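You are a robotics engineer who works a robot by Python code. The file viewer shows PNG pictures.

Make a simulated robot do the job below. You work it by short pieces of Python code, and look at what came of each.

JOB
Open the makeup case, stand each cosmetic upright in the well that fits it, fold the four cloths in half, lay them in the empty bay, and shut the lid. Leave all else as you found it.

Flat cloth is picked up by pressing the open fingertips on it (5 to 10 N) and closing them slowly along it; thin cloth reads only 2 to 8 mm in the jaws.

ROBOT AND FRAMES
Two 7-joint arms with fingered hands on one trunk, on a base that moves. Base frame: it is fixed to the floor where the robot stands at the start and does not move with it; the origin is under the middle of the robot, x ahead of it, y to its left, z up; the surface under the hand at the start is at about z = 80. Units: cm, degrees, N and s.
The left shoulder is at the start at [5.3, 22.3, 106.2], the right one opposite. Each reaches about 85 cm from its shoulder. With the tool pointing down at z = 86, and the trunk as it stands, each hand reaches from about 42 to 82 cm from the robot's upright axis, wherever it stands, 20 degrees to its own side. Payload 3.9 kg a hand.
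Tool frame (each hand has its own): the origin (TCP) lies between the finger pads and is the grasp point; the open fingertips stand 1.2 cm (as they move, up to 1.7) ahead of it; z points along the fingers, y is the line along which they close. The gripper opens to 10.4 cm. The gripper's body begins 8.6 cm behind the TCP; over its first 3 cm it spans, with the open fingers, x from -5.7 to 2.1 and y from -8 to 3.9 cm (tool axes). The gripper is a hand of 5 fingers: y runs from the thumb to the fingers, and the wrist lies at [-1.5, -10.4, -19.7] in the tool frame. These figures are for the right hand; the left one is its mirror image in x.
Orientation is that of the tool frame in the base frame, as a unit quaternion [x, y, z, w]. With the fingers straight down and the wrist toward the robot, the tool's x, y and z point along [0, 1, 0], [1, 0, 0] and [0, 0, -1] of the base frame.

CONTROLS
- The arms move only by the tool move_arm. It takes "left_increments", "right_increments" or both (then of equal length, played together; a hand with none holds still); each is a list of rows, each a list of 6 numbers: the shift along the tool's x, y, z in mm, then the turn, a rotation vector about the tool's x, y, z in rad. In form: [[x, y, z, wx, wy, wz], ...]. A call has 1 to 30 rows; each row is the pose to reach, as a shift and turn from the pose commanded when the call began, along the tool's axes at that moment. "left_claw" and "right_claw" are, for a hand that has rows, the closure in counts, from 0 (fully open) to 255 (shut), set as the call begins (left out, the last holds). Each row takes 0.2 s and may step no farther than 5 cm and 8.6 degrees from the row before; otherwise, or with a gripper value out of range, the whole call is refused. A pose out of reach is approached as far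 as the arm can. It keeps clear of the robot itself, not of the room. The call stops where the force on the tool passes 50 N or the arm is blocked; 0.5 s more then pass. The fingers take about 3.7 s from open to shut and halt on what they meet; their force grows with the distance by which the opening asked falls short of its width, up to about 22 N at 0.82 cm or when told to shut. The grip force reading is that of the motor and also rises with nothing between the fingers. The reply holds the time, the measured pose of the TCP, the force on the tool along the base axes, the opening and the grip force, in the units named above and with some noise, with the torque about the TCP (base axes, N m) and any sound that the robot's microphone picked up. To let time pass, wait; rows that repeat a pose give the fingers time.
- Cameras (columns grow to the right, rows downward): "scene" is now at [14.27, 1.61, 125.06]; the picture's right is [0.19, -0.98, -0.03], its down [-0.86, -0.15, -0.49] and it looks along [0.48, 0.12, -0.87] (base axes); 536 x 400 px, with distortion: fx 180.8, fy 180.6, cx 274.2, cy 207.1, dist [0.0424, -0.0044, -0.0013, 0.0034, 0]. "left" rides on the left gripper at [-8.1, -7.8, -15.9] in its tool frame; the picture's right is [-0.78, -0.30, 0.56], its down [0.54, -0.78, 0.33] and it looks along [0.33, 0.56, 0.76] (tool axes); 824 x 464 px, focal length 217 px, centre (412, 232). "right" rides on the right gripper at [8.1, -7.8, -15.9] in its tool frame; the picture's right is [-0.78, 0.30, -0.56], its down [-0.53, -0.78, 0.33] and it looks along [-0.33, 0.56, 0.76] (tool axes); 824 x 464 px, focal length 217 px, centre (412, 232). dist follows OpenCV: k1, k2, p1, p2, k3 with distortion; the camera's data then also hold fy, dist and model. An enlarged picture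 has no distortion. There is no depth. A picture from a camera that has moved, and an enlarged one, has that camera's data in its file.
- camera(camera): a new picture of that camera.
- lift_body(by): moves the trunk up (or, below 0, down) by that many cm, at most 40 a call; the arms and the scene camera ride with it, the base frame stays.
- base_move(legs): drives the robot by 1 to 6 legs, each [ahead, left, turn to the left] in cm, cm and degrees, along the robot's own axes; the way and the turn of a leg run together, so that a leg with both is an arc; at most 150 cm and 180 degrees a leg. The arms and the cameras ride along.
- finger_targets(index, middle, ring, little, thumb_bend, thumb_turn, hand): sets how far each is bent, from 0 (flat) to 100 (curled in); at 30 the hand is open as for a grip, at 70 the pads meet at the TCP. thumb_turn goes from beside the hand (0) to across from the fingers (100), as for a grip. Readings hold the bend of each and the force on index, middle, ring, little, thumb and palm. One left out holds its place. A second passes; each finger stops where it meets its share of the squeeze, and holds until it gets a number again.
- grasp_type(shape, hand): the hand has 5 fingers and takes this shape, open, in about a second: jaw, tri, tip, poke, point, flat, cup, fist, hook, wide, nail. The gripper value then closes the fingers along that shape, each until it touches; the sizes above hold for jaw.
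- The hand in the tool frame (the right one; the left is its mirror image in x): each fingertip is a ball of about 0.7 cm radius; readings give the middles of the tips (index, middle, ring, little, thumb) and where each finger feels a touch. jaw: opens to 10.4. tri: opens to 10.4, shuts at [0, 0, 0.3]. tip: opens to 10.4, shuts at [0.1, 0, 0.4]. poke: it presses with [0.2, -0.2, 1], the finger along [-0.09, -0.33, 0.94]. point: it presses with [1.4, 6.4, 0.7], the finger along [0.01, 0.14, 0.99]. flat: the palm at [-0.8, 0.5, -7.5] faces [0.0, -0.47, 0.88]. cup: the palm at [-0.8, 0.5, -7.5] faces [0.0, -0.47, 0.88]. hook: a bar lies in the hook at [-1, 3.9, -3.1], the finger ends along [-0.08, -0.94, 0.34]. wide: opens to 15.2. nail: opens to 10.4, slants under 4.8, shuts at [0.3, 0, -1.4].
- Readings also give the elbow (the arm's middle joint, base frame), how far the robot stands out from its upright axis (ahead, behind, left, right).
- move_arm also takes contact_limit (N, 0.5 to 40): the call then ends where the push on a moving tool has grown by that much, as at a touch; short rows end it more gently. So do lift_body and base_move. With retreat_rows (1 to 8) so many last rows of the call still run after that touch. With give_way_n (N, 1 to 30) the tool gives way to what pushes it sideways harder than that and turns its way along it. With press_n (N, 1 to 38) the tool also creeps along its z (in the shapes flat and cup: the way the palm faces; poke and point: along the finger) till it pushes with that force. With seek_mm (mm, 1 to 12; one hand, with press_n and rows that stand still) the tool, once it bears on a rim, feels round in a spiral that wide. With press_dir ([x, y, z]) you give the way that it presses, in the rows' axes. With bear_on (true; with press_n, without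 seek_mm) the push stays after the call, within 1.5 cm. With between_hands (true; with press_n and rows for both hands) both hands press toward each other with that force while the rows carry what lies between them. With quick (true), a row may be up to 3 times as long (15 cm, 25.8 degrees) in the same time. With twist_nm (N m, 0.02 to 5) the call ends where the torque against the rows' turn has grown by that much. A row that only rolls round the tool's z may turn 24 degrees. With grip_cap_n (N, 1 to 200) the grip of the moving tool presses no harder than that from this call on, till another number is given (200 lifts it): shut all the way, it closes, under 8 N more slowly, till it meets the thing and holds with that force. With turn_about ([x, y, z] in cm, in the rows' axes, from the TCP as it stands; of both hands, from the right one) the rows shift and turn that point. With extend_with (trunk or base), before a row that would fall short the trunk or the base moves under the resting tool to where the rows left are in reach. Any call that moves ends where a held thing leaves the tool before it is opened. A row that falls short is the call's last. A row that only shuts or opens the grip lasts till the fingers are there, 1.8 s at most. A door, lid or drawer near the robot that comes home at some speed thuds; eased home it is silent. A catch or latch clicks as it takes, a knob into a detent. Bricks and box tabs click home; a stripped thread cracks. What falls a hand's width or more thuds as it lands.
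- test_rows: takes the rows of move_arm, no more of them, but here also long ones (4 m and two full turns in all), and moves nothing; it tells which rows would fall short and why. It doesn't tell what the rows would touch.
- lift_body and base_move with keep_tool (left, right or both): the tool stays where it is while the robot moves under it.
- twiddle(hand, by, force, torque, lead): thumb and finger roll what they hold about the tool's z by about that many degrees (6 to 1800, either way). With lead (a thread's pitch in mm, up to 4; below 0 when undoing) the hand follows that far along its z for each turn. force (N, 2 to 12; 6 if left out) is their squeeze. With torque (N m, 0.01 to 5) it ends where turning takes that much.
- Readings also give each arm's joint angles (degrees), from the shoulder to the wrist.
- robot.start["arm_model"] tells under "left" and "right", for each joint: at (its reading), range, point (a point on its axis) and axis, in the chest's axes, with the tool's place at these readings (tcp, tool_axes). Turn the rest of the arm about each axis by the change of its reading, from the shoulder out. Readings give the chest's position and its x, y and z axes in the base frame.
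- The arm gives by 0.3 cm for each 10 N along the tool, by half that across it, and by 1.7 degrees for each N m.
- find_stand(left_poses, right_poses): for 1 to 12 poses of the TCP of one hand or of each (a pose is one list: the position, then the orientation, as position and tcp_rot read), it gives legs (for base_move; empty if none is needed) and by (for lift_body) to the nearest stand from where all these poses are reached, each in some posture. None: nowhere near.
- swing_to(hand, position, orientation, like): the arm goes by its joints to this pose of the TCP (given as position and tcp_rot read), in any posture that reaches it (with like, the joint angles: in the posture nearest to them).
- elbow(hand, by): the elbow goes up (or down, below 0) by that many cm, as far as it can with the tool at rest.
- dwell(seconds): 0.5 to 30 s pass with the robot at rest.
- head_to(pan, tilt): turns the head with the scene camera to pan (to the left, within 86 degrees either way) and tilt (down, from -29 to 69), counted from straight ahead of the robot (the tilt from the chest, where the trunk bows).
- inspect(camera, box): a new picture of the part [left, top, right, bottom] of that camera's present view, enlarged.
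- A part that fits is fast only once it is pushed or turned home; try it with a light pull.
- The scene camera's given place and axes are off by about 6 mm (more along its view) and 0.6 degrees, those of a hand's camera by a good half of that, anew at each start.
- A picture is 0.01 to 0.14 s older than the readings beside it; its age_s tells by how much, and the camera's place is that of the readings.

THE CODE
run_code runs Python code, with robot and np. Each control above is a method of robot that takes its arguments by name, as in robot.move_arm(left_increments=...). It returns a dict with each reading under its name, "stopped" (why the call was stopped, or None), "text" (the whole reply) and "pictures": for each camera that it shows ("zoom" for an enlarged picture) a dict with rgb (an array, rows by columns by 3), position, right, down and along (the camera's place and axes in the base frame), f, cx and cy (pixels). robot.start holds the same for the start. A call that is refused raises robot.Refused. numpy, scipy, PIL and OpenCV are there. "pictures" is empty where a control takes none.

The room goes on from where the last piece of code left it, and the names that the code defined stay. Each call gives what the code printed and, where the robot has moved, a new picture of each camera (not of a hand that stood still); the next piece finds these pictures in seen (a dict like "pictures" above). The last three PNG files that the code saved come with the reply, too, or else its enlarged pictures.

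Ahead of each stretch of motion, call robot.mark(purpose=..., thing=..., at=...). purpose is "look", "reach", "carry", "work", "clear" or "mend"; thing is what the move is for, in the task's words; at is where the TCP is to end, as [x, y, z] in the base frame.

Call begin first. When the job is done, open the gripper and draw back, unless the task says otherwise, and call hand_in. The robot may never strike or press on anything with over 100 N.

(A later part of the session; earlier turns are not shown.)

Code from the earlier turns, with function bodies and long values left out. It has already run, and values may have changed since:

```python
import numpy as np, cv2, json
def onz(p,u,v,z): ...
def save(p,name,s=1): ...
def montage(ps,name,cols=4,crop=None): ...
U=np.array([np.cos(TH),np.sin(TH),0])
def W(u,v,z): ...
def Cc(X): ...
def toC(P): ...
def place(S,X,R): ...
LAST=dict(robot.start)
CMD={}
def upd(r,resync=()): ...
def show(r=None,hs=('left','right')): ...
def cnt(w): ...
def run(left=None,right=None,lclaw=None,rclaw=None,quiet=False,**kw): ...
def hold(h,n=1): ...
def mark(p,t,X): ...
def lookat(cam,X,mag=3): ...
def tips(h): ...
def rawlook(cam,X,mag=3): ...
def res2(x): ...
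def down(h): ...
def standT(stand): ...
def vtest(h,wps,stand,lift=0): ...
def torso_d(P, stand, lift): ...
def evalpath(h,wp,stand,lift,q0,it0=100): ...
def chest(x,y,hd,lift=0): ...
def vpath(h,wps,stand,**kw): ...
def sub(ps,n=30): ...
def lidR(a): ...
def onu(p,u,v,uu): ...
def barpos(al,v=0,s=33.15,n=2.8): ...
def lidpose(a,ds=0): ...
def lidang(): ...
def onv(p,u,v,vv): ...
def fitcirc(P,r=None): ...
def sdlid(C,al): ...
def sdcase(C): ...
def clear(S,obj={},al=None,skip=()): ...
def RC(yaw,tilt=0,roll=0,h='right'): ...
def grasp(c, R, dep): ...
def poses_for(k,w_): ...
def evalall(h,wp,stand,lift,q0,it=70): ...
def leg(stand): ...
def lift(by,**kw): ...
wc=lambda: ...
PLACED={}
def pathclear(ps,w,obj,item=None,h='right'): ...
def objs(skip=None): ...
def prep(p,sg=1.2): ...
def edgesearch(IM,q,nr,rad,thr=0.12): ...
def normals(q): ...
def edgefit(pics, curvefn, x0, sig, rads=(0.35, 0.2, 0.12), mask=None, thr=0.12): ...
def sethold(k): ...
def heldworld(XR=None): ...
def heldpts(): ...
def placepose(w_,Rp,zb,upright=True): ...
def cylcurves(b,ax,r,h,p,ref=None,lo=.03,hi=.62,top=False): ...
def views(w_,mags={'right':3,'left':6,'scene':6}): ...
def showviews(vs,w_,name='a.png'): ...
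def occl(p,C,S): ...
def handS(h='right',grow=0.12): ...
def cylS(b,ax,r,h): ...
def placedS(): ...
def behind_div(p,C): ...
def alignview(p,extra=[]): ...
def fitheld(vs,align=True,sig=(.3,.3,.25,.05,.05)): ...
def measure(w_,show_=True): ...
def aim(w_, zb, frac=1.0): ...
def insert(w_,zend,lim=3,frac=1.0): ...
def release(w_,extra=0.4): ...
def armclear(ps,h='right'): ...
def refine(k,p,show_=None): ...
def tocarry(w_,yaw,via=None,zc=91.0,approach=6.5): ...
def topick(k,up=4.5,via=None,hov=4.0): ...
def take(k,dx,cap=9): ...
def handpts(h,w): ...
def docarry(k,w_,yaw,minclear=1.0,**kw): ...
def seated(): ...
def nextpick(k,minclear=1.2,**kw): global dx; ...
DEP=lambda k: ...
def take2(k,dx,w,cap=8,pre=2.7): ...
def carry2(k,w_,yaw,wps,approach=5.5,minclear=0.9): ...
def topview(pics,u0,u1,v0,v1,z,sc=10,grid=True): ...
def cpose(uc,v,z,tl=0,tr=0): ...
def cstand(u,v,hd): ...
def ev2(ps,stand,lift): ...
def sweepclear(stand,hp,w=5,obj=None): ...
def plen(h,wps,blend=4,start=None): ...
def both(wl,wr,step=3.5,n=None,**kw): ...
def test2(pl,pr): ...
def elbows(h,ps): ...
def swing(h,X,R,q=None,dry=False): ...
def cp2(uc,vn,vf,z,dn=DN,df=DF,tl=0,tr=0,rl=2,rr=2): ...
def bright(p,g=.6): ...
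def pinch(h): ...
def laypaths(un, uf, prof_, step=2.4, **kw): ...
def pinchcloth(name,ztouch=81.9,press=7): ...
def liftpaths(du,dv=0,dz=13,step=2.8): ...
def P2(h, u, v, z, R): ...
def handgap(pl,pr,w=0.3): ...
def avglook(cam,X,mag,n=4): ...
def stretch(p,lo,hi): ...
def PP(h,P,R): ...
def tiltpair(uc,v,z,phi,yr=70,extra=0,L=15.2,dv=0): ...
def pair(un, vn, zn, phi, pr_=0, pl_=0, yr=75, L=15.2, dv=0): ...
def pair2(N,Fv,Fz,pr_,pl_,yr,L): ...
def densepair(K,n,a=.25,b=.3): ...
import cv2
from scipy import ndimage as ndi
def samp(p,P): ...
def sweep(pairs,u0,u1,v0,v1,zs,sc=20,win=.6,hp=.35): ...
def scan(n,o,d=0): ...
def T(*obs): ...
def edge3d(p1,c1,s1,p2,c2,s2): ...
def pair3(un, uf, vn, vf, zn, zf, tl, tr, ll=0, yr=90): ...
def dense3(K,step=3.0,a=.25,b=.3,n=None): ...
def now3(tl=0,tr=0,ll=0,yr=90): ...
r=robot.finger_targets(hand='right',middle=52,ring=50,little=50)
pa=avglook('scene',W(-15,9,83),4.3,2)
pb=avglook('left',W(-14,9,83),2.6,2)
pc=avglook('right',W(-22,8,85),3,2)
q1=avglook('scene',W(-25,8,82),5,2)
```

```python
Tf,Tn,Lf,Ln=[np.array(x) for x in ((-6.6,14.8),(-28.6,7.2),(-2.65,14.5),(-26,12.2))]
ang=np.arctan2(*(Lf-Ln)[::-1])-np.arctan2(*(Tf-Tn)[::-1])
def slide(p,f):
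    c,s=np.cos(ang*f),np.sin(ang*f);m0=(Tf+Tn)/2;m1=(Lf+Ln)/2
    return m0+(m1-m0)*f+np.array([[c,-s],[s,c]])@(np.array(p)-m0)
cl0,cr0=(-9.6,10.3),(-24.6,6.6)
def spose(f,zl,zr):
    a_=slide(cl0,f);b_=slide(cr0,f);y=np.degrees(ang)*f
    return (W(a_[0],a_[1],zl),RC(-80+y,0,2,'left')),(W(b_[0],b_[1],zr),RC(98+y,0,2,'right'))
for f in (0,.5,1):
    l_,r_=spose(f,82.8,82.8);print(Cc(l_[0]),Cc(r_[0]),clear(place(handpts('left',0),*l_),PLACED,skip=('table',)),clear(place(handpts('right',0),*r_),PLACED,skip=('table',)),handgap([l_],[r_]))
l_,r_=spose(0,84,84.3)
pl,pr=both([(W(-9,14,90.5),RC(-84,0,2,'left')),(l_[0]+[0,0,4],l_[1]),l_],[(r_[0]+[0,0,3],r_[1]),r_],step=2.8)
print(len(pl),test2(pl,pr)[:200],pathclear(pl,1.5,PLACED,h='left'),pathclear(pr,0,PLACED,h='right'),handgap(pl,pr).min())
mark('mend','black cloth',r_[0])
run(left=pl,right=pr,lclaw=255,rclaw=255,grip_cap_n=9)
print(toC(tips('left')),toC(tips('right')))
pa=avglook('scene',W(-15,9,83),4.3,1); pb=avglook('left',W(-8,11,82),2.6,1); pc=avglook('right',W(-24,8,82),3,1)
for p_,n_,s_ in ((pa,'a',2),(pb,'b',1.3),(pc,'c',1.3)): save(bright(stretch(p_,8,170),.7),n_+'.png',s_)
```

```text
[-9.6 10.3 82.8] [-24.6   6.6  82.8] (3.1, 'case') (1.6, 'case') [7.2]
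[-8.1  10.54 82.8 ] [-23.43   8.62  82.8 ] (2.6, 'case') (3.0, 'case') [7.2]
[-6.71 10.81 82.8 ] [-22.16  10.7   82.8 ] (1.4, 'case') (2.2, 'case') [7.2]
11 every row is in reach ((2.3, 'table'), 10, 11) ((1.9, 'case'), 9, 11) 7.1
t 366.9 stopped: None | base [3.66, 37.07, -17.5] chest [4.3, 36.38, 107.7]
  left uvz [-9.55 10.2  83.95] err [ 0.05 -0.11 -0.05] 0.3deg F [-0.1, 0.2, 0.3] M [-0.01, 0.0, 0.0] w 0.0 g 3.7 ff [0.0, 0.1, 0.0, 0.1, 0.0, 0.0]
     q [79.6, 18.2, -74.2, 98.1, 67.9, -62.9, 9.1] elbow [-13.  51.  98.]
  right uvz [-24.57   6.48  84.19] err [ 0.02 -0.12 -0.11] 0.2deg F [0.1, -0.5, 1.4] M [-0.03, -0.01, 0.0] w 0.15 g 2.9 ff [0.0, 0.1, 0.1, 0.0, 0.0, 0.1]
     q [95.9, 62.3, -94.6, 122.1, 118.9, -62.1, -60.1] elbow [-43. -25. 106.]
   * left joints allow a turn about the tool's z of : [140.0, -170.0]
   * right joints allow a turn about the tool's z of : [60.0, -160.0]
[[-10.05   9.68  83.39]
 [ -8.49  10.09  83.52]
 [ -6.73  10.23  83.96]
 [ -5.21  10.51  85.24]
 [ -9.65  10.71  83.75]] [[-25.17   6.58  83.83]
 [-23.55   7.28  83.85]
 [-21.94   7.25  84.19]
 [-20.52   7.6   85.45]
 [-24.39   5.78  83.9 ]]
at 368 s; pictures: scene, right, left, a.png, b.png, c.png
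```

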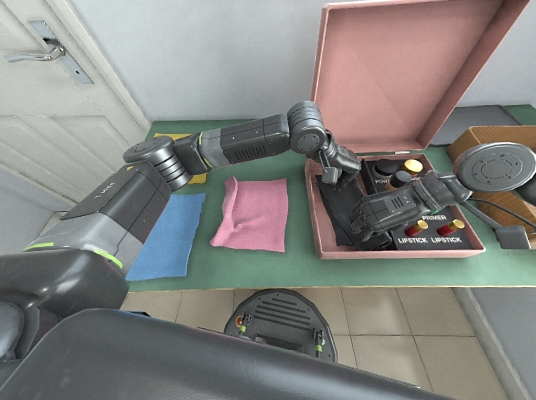

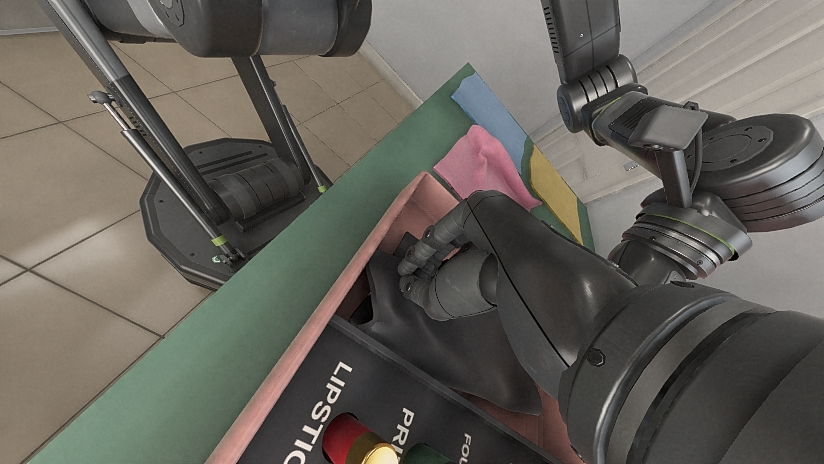

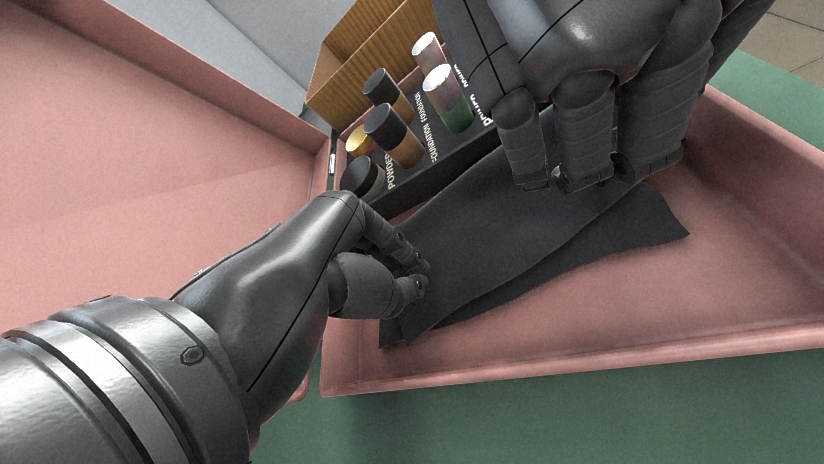

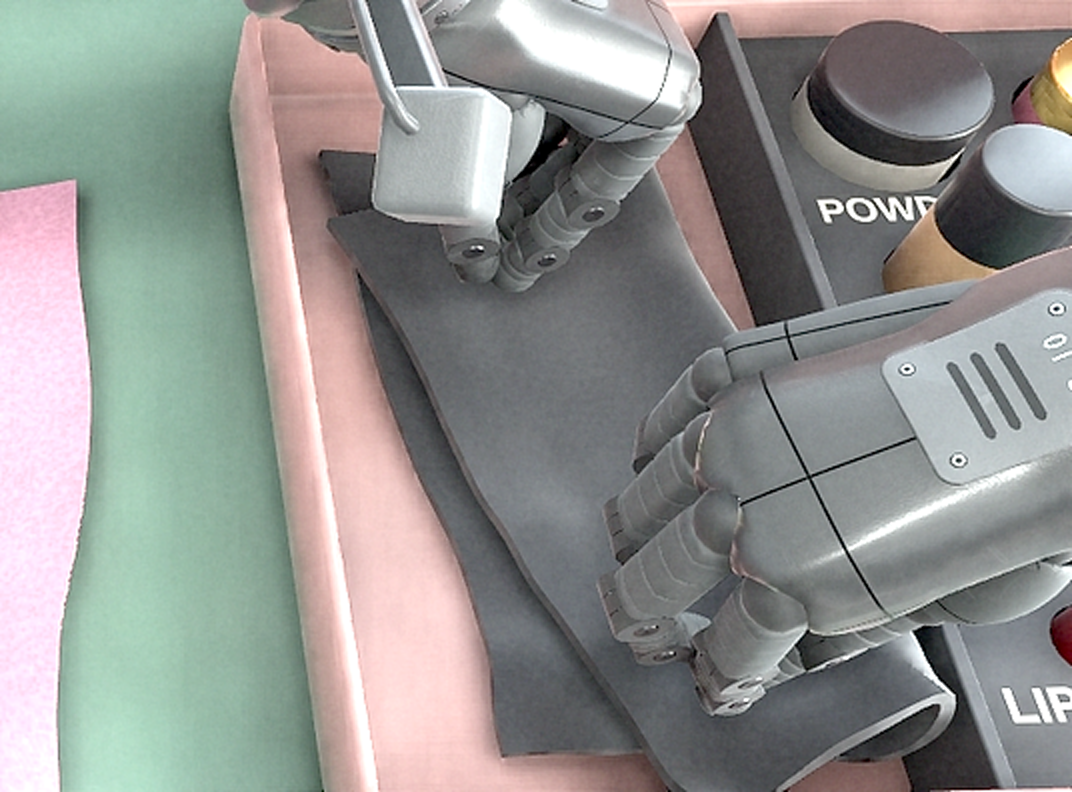

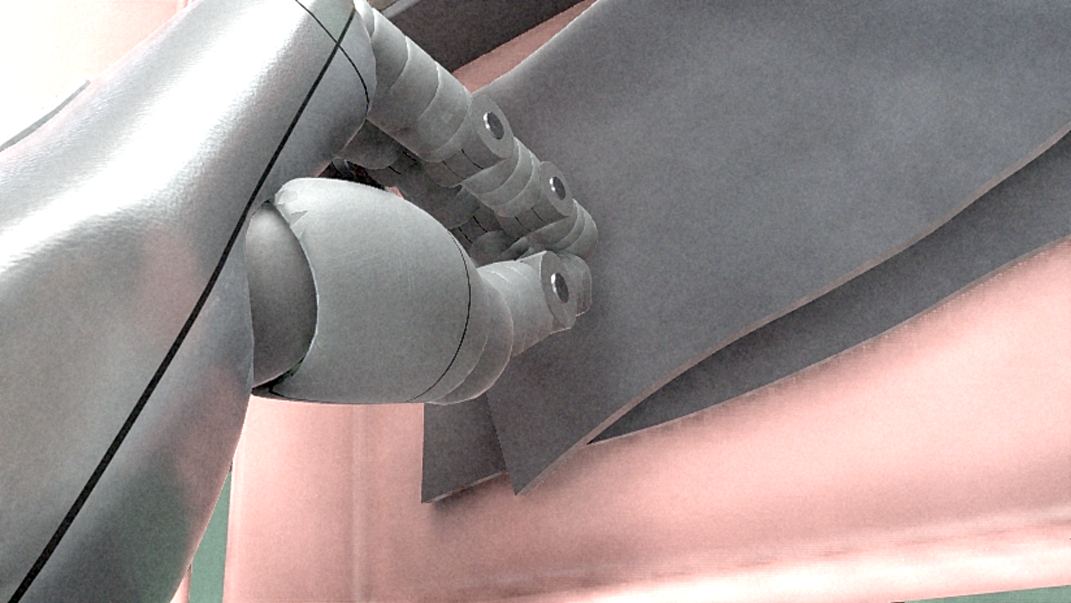

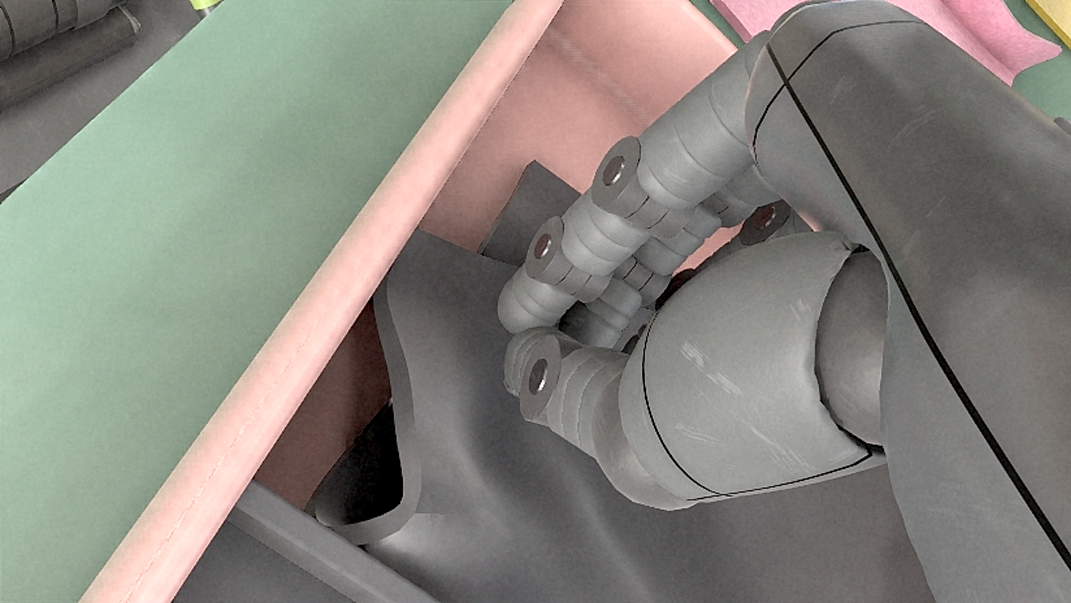

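```python
l_,r_=spose(0,82.9,82.9)
pl,pr=both([l_],[r_],n=2,a=0,b=.3)
run(left=pl,right=pr,quiet=True);print(LAST['left_contact_force'],LAST['right_contact_force'])
run(left=hold('left',3),right=hold('right',3),press_n=2.5,quiet=True);print(LAST['left_contact_force'],LAST['right_contact_force'])
zl,zr=CMD['left'][0][2],CMD['right'][0][2];print(zl,zr)
o=[spose(f,zl,zr) for f in (.08,.2,.35,.5)]
mark('mend','black cloth',spose(1,zl,zr)[1][0])
run(left=[x[0] for x in o],right=[x[1] for x in o],press_n=2.5)
pa=avglook('scene',W(-15,9,83),4.3,1); pb=avglook('left',W(-8,11,82),2.6,1); pc=avglook('right',W(-24,8,82),3,1)
for p_,n_,s_ in ((pa,'a',2),(pb,'b',1.3),(pc,'c',1.3)): save(bright(stretch(p_,8,170),.7),n_+'.png',s_)
```

```text
[0.0, 0.2, 0.3] [-0.1, -0.3, 1.4]
[0.2, -0.1, 0.6] [0.6, -0.2, 1.5]
82.63 82.69
t 372.9 stopped: None | base [3.66, 37.07, -17.5] chest [4.29, 36.4, 107.71]
  left uvz [-8.14 10.55 82.48] err [0. 0. 0.] 0.0deg F [-1.1, 0.4, 1.4] M [-0.02, 0.01, 0.0] w 0.0 g 9.3 ff [0.0, 0.0, 0.0, 0.0, 0.0, 0.0]
     q [78.5, 18.1, -73.7, 92.3, 75.0, -61.2, -5.0] elbow [-13.  51.  97.]
  right uvz [-23.46   8.68  82.67] err [0. 0. 0.] 0.0deg F [0.2, -0.3, 1.7] M [-0.09, 0.02, 0.01] w 0.0 g 9.2 ff [0.0, 0.0, 0.0, 0.0, 0.1, 0.1]
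     q [94.2, 59.6, -95.6, 123.1, 112.5, -55.5, -50.7] elbow [-42. -25. 106.]
   * left joints allow a turn about the tool's z of : [110.0, -180.0]
   * right joints allow a turn about the tool's z of : [60.0, -170.0]
at 373 s; pictures: scene, right, left, a.png, b.png, c.png
```

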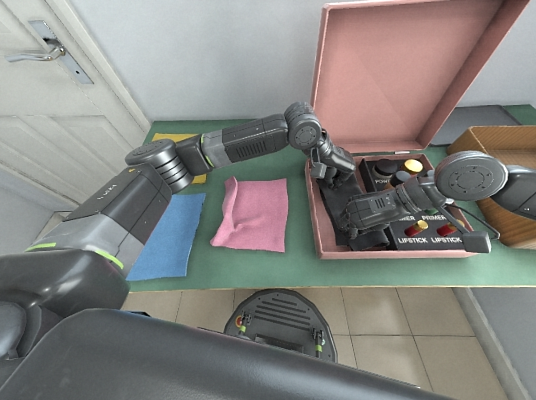

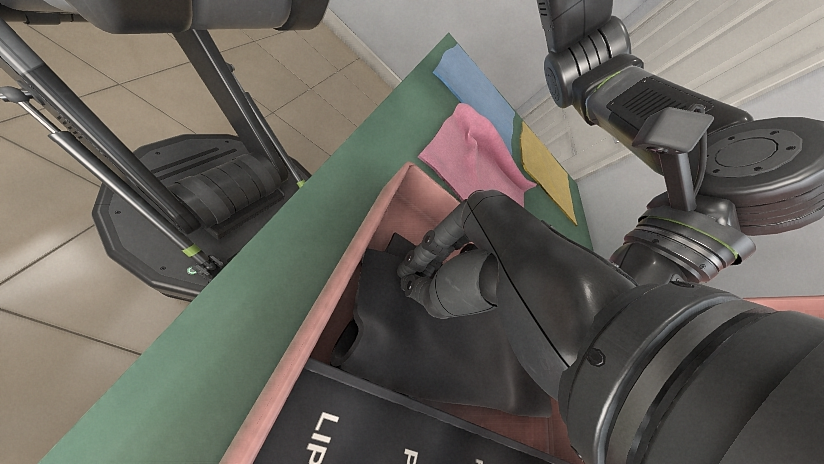

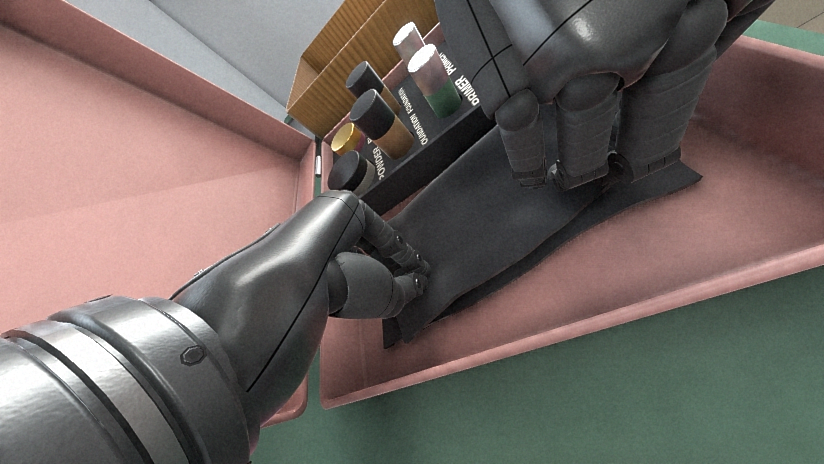

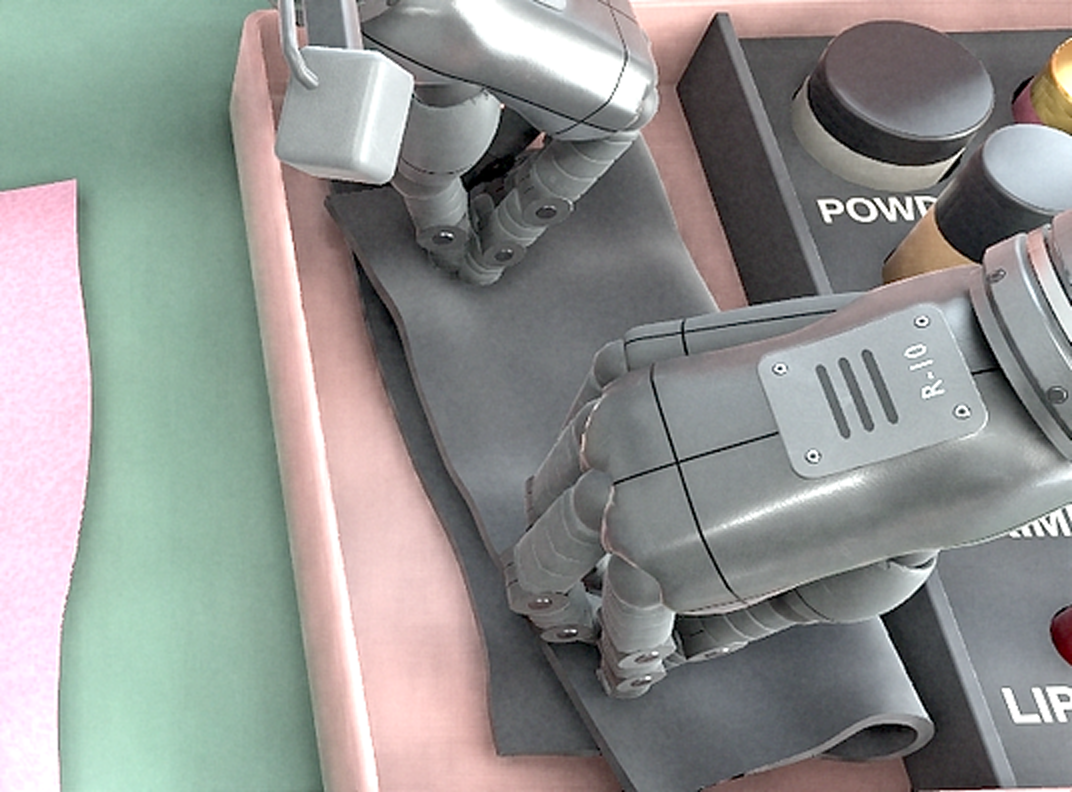

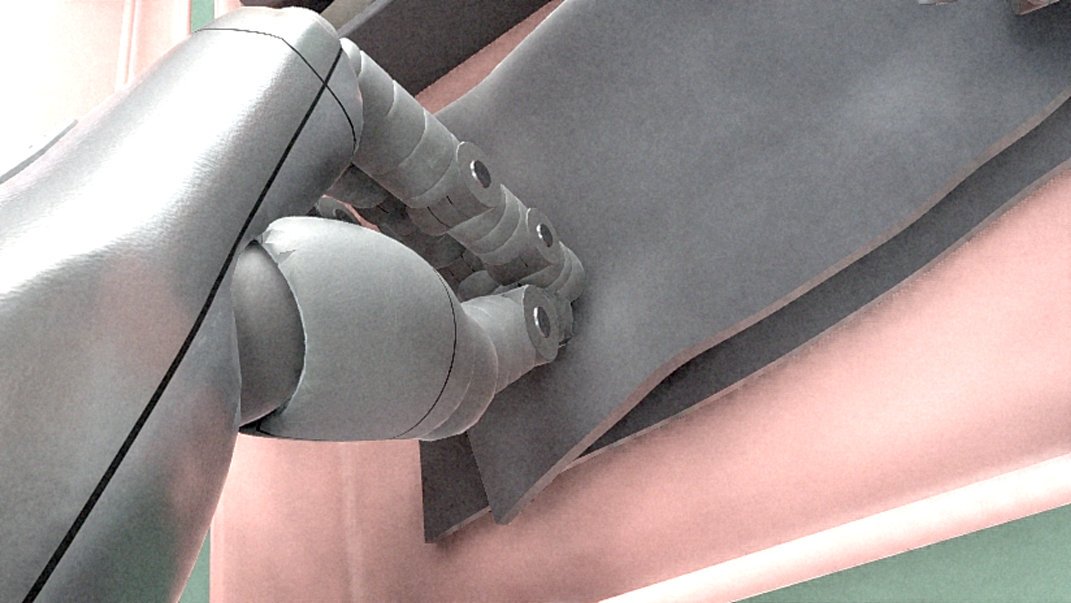

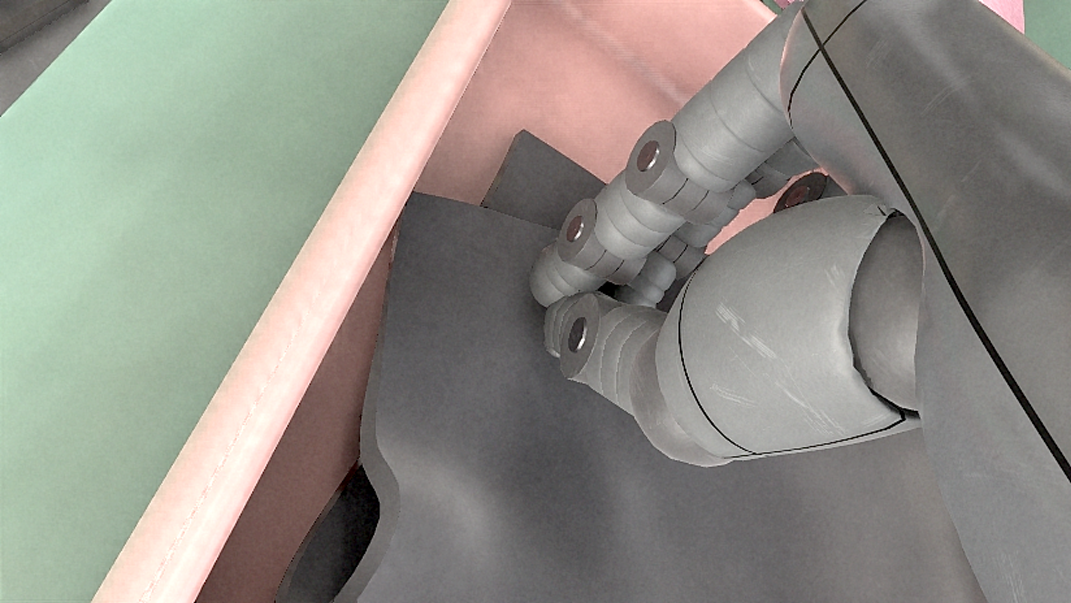

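```python
zl,zr=CMD['left'][0][2],CMD['right'][0][2]
gl=(W(-5.6,10.7,zl),RC(-91,0,2,'left'));gr=(W(-20.7,11.9,zr),RC(84,0,2,'right'))
print(clear(place(handpts('left',0),*gl),PLACED,skip=('table',)),clear(place(handpts('right',0),*gr),PLACED,skip=('table',)))
pl,pr=both([gl],[gr],n=7,a=.3,b=.2)
mark('mend','black cloth',gr[0])
run(left=pl,right=pr,press_n=3.2)
pa=avglook('scene',W(-15,9,83),4,1); pb=avglook('left',W(-6,11,82),2.6,1); pc=avglook('right',W(-24,9,82),3,1)
for p_,n_,s_ in ((pa,'a',2),(pb,'b',1.3),(pc,'c',1.3)): save(bright(stretch(p_,8,170),.7),n_+'.png',s_)
```

```text
(0.2, 'case') (1.1, 'case')
t 374.9 stopped: None | base [3.66, 37.07, -17.5] chest [4.27, 36.41, 107.71]
  left uvz [-5.6  10.69 82.35] err [0. 0. 0.] 0.0deg F [-2.1, 0.2, 2.9] M [0.0, 0.03, 0.0] w 0.0 g 9.0 ff [0.0, 0.0, 0.0, 0.0, 0.0, 0.0]
     q [78.9, 16.7, -72.2, 84.8, 81.1, -62.1, -17.1] elbow [-13.  50.  97.]
  right uvz [-20.7   11.83  82.54] err [0. 0. 0.] 0.0deg F [-0.5, -0.8, 1.3] M [0.01, -0.02, -0.01] w 0.0 g 9.0 ff [0.0, 0.0, 0.0, 0.1, 0.0, 0.0]
     q [94.4, 53.5, -96.1, 121.4, 106.2, -50.1, -37.2] elbow [-39. -23. 106.]
   * left joints allow a turn about the tool's z of : [80.0, -110.0]
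   * right joints allow a turn about the tool's z of : [160.0, -170.0]
at 375 s; pictures: scene, right, left, a.png, b.png, c.png
```

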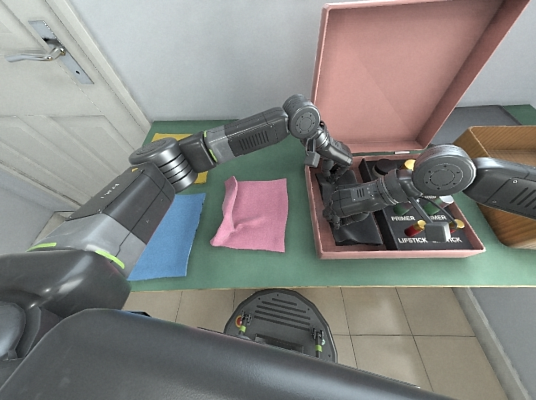

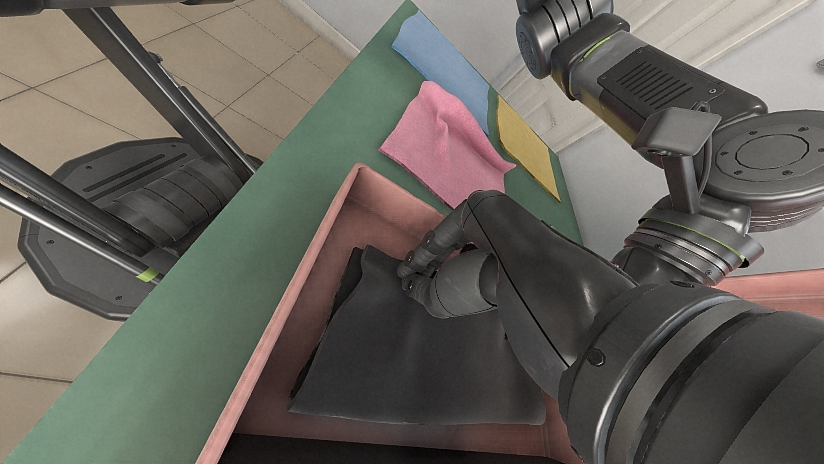

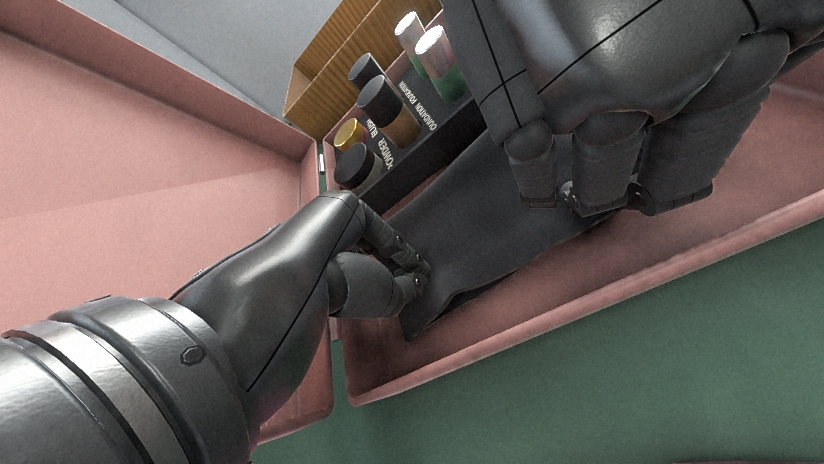

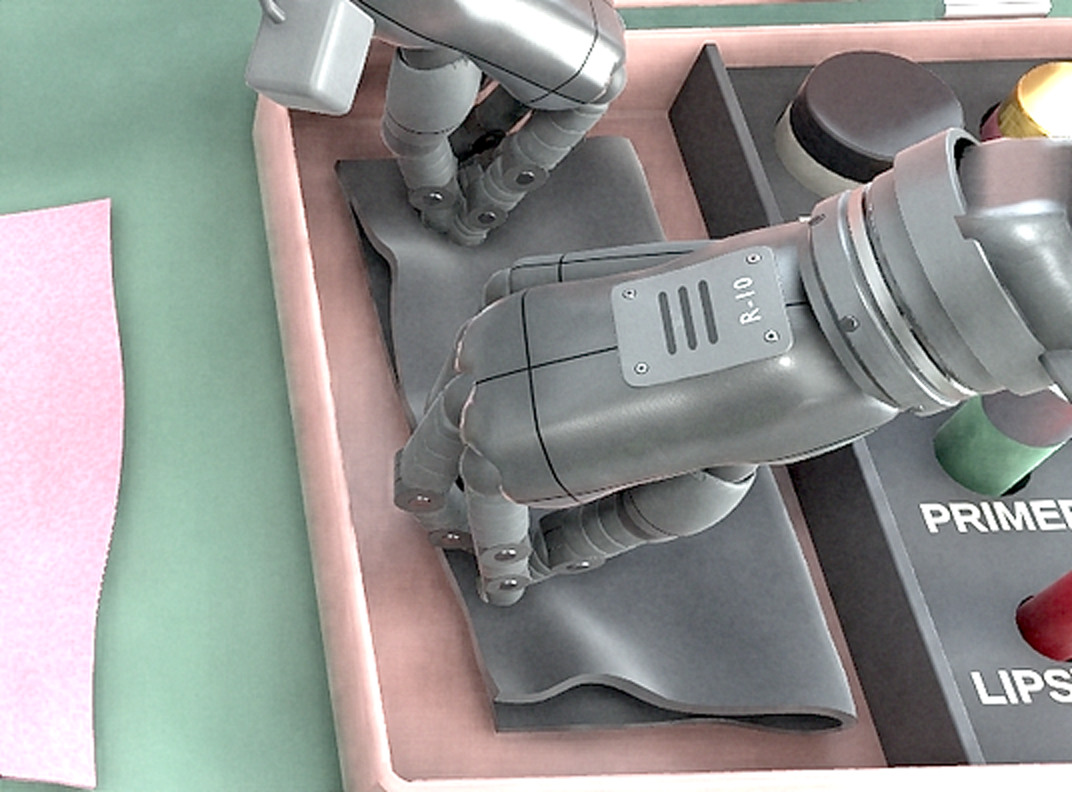

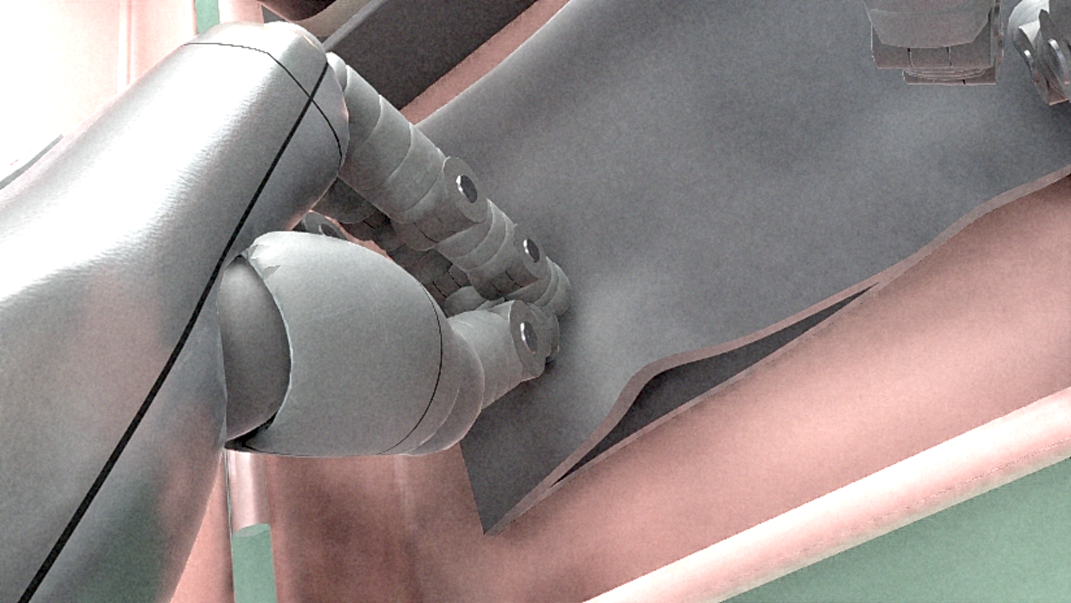

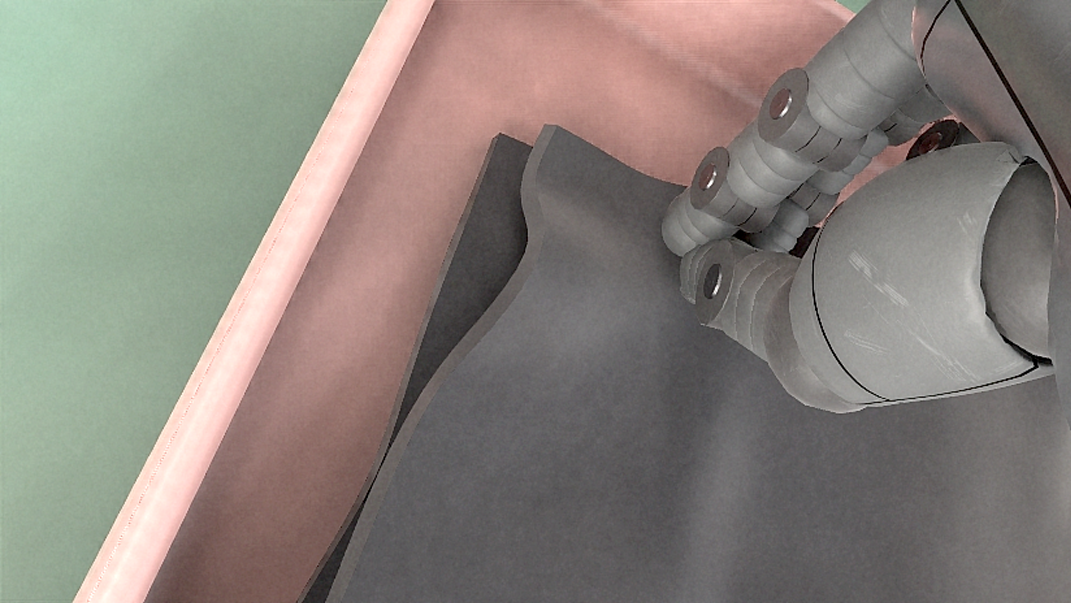

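```python
s_=avglook('scene',W(-14,30,80.5),3,2);s_['rgb']=s_['rgb'].astype(np.uint8)
im=topview(s_,-32,3,18,50,80.55,sc=26);cv2.imwrite('a.png',im[...,::-1])
def outline(p,u0,u1,v0,v1,z,test,sc=20):
    im=topview(p,u0,u1,v0,v1,z,sc=sc,grid=False).astype(float);m=ndi.binary_opening(test(im),iterations=2)
    lb,n=ndi.label(m);m=lb==(1+np.argmax(ndi.sum(m,lb,range(1,n+1))))
    ii,jj=np.nonzero(m);return np.c_[u1-ii/sc,v1-jj/sc]
ispink=lambda im:(im[...,0]>im[...,1]+25)&(im[...,2]>im[...,1]+8)
P=outline(s_,-32,3,19,50,80.55,ispink)
for nm,d in dict(nearR=(-1,-1),farR=(1,-1)).items(): print(nm,P[np.argmax(P@d)])
for u_ in (-26,-24.5,-20,-15,-10,-6.5,-4): print(u_,P[abs(P[:,0]-u_)<.2,1].min().round(2),end=' | ')
```

```text
nearR [-27.35  25.65]
farR [-3.35 23.95]
-26 25.55 | -24.5 25.5 | -20 24.85 | -15 23.95 | -10 23.8 | -6.5 23.9 | -4 23.85 |
at 375 s; pictures: a.png
```

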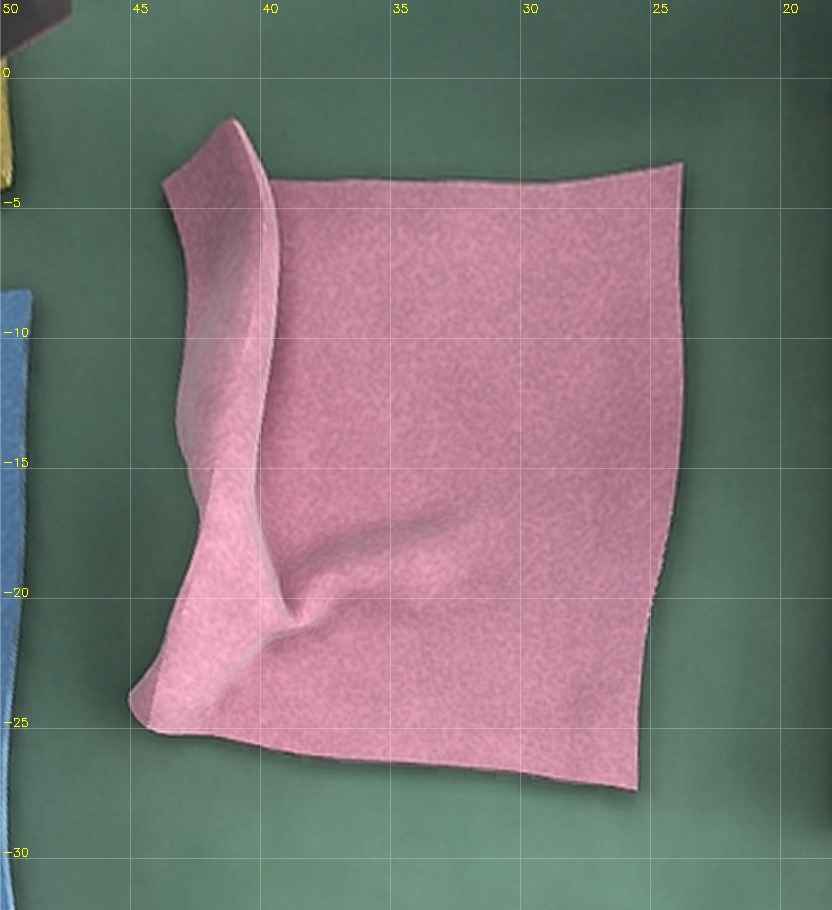

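```python
Xl,Rl0=CMD['left'];Xr,Rr0=CMD['right']
gl=(W(-7.0,27.0,83.1),RC(-90,0,2,'left'));gr=(W(-25.2,28.6,83.1),RC(90,0,2,'right'))
pl,pr=both([(Xl+[0,0,6.5]-.3*U,Rl0),(W(-6.8,24,89.3),gl[1]),(gl[0]+[0,0,3],gl[1]),gl],[(Xr+[0,0,6.5],Rr0),(W(-24.6,25.5,89.3),gr[1]),(gr[0]+[0,0,3],gr[1]),gr],step=3.2,blend=3.5)
print(len(pl),test2(pl,pr)[:200],pathclear(pl[:3],0,PLACED,h='left'),pathclear(pl[3:],3.6,PLACED,h='left'),pathclear(pr[:3],0,PLACED,h='right'),pathclear(pr[3:],3.6,PLACED,h='right'),[Cc(p[0])[2].round(1) for p in pl[:4]])
mark('reach','pink cloth',gr[0]-[0,0,1.3])
run(left=pl[:2],right=pr[:2],quiet=True) if False else None
run(left=pl[:3],right=pr[:3],quiet=True)
run(left=pl[3:],right=pr[3:],lclaw=cnt(3.6),rclaw=cnt(3.6))
print(toC(tips('left')),toC(tips('right')))
pa=lookat('scene',W(-15,17,82),2.8); pb=lookat('left',W(-7,27,81),3); pc=lookat('right',W(-25,28,81),3)
save(bright(pa,.7),'a.png',2);montage([bright(pb,.8),bright(pc,.8)],'b.png',2)
```

```text
12 every row is in reach ((0.4, 'case'), 0, 3) ((1.4, 'table'), 8, 9) ((1.5, 'case'), 0, 3) ((1.4, 'table'), 8, 9) [np.float64(83.3), np.float64(85.1), np.float64(87.5), np.float64(88.8)]
t 379.2 stopped: None | base [3.66, 37.07, -17.5] chest [4.38, 36.57, 107.67]
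  left uvz [-6.94 27.03 82.98] err [ 0.06  0.02 -0.12] 0.1deg F [-0.2, 0.2, 0.3] M [-0.03, -0.01, 0.02] w 3.57 g 0.0 ff [0.0, 0.1, 0.0, 0.0, 0.0, 0.1]
     q [73.0, 43.9, -66.0, 107.1, 88.1, -63.9, -21.8] elbow [-18.  66.  97.]
  right uvz [-25.17  28.68  82.99] err [ 0.04  0.07 -0.11] 0.3deg F [0.4, -0.2, 0.9] M [-0.05, 0.04, 0.03] w 3.53 g 0.0 ff [0.1, 0.0, 0.1, 0.0, 0.0, 0.0]
     q [98.9, 24.6, -100.5, 125.3, 85.5, -42.6, -1.7] elbow [-27. -12. 107.]
   * left joints allow a turn about the tool's z of : [160.0, -170.0]
   * right joints allow a turn about the tool's z of : [140.0, -190.0]
[[-7.5  24.6  82.69]
 [-5.89 24.56 82.71]
 [-4.13 24.54 83.05]
 [-2.59 24.24 84.24]
 [-6.96 29.68 82.61]] [[-25.79  31.1   82.67]
 [-24.02  31.18  82.75]
 [-22.42  31.17  82.95]
 [-20.97  31.45  84.29]
 [-25.23  26.14  82.6 ]]
at 379 s; pictures: scene, right, left, a.png, b.png
```

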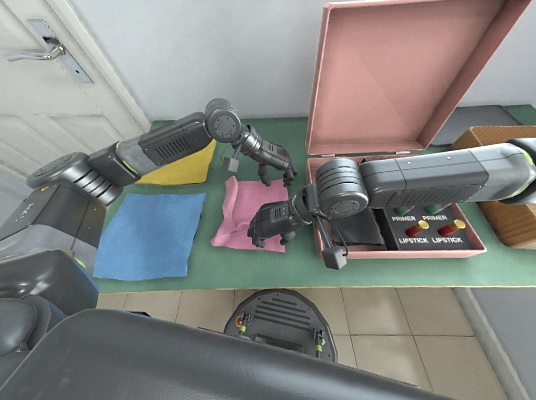

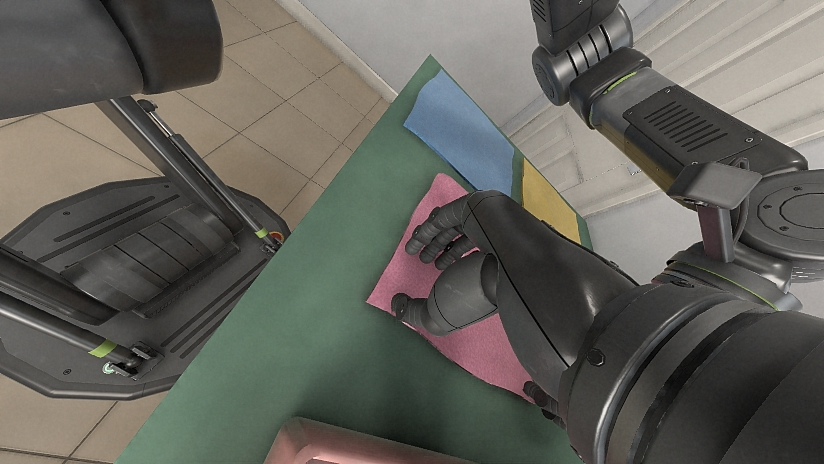

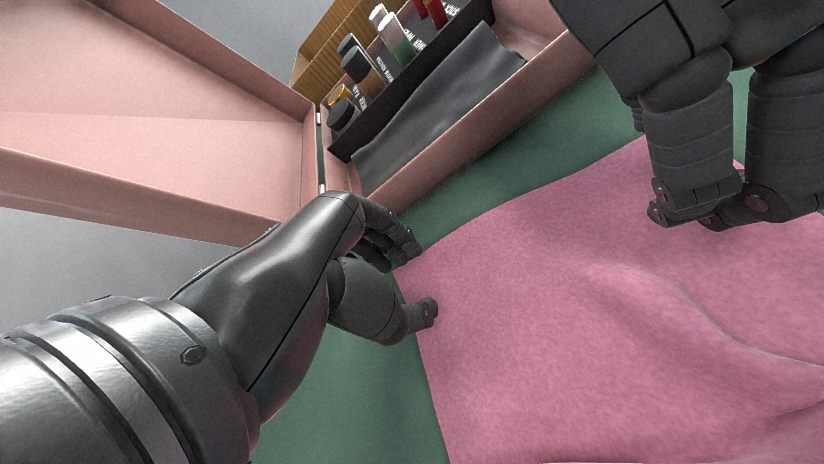

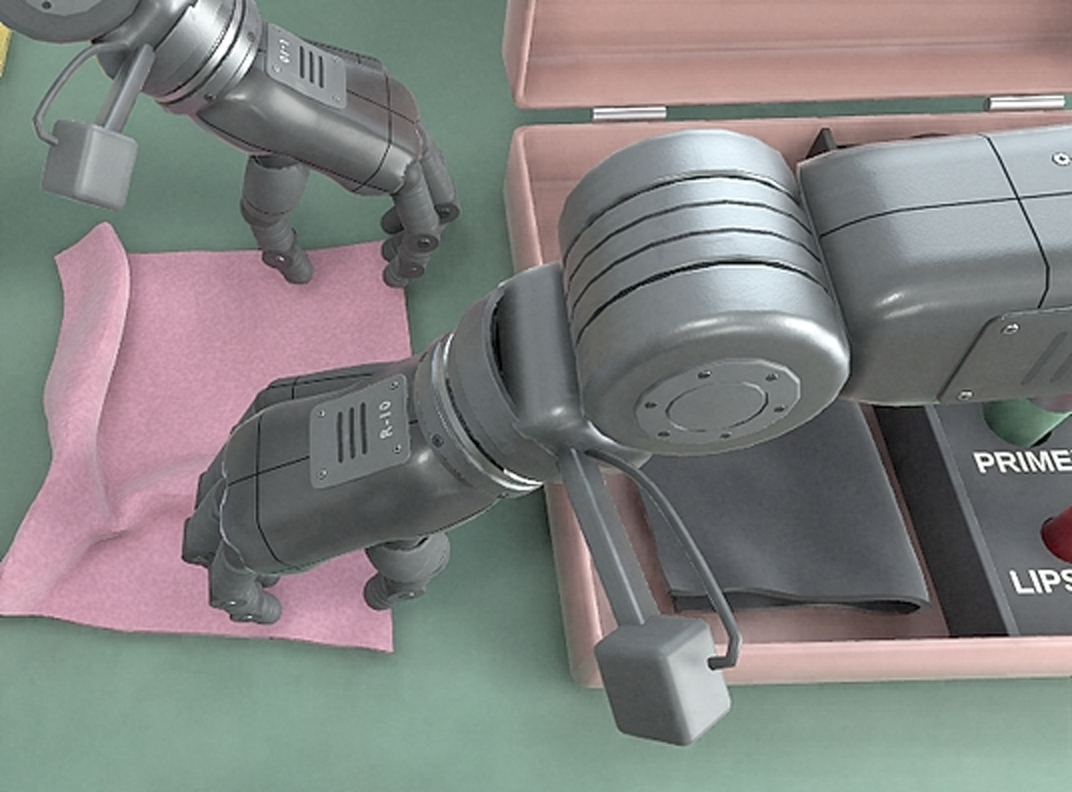

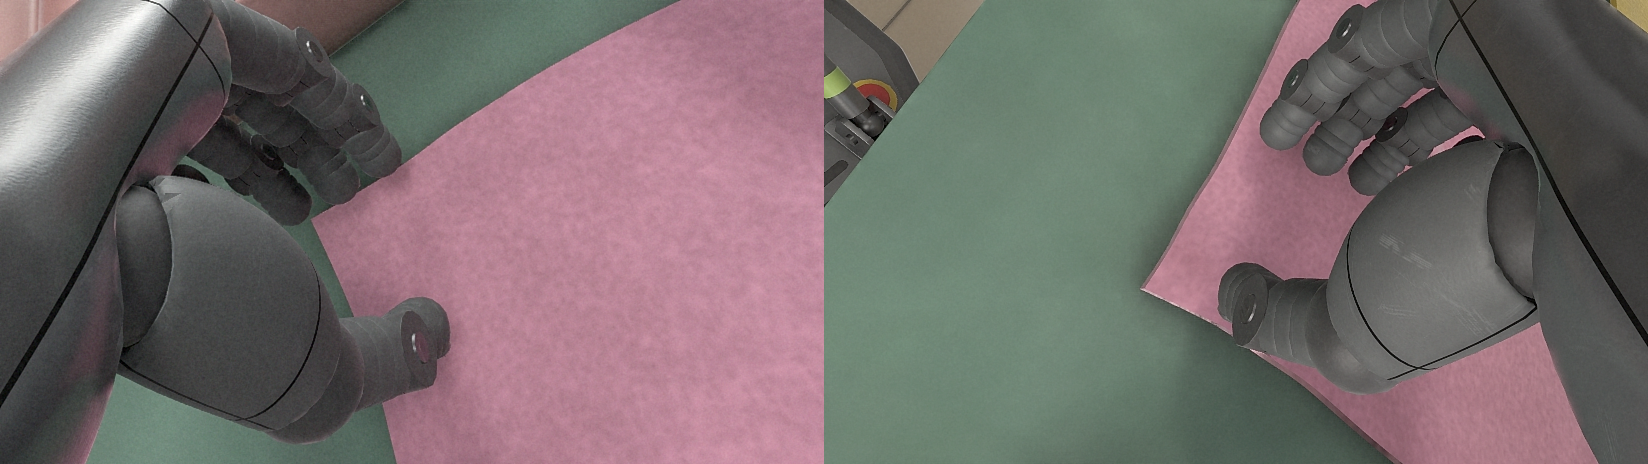

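```python
pinchcloth('pink cloth',ztouch=81.8,press=6)
```

```text
pressed [-0.4, 0.9, 6.4] [0.5, 0.0, 3.8] [[-7.5  24.61 81.2 ]
 [-5.89 24.57 81.23]
 [-6.96 29.69 81.14]] [[-25.83  31.19  81.14]
 [-24.03  31.15  81.22]
 [-25.23  26.1   81.08]]
t 385.6 stopped: None | base [3.66, 37.07, -17.5] chest [4.29, 36.62, 107.67]
  left uvz [-6.92 27.05 81.46] err [0. 0. 0.] 0.0deg F [-0.6, 1.2, 6.4] M [0.11, 0.01, 0.0] w 0.08 g 7.3 ff [0.0, 0.1, 0.0, 0.1, 0.0, 0.0]
     q [71.3, 43.8, -66.5, 106.4, 86.8, -62.6, -22.8] elbow [-18.  66.  97.]
  right uvz [-25.16  28.69  81.49] err [0. 0. 0.] 0.0deg F [0.8, 0.0, 5.5] M [-0.04, 0.03, 0.02] w 0.0 g 7.0 ff [0.1, 0.0, 0.0, 0.1, 0.1, 0.0]
     q [97.0, 24.5, -101.8, 124.6, 83.1, -41.8, -1.9] elbow [-27. -12. 106.]
   * left_mean force : [-0.33, 1.76, 5.75]
   * right_mean force : [0.61, -0.26, 5.58]
   * left joints allow a turn about the tool's z of : [160.0, -170.0]
   * right joints allow a turn about the tool's z of : [140.0, -190.0]
[[-7.52 27.09 81.1 ]
 [-5.77 27.1  81.15]
 [-6.97 28.74 81.07]] [[-25.85  28.96  81.09]
 [-24.07  29.08  81.16]
 [-25.17  27.49  80.94]]
at 386 s; pictures: scene, right, left, a.png
```

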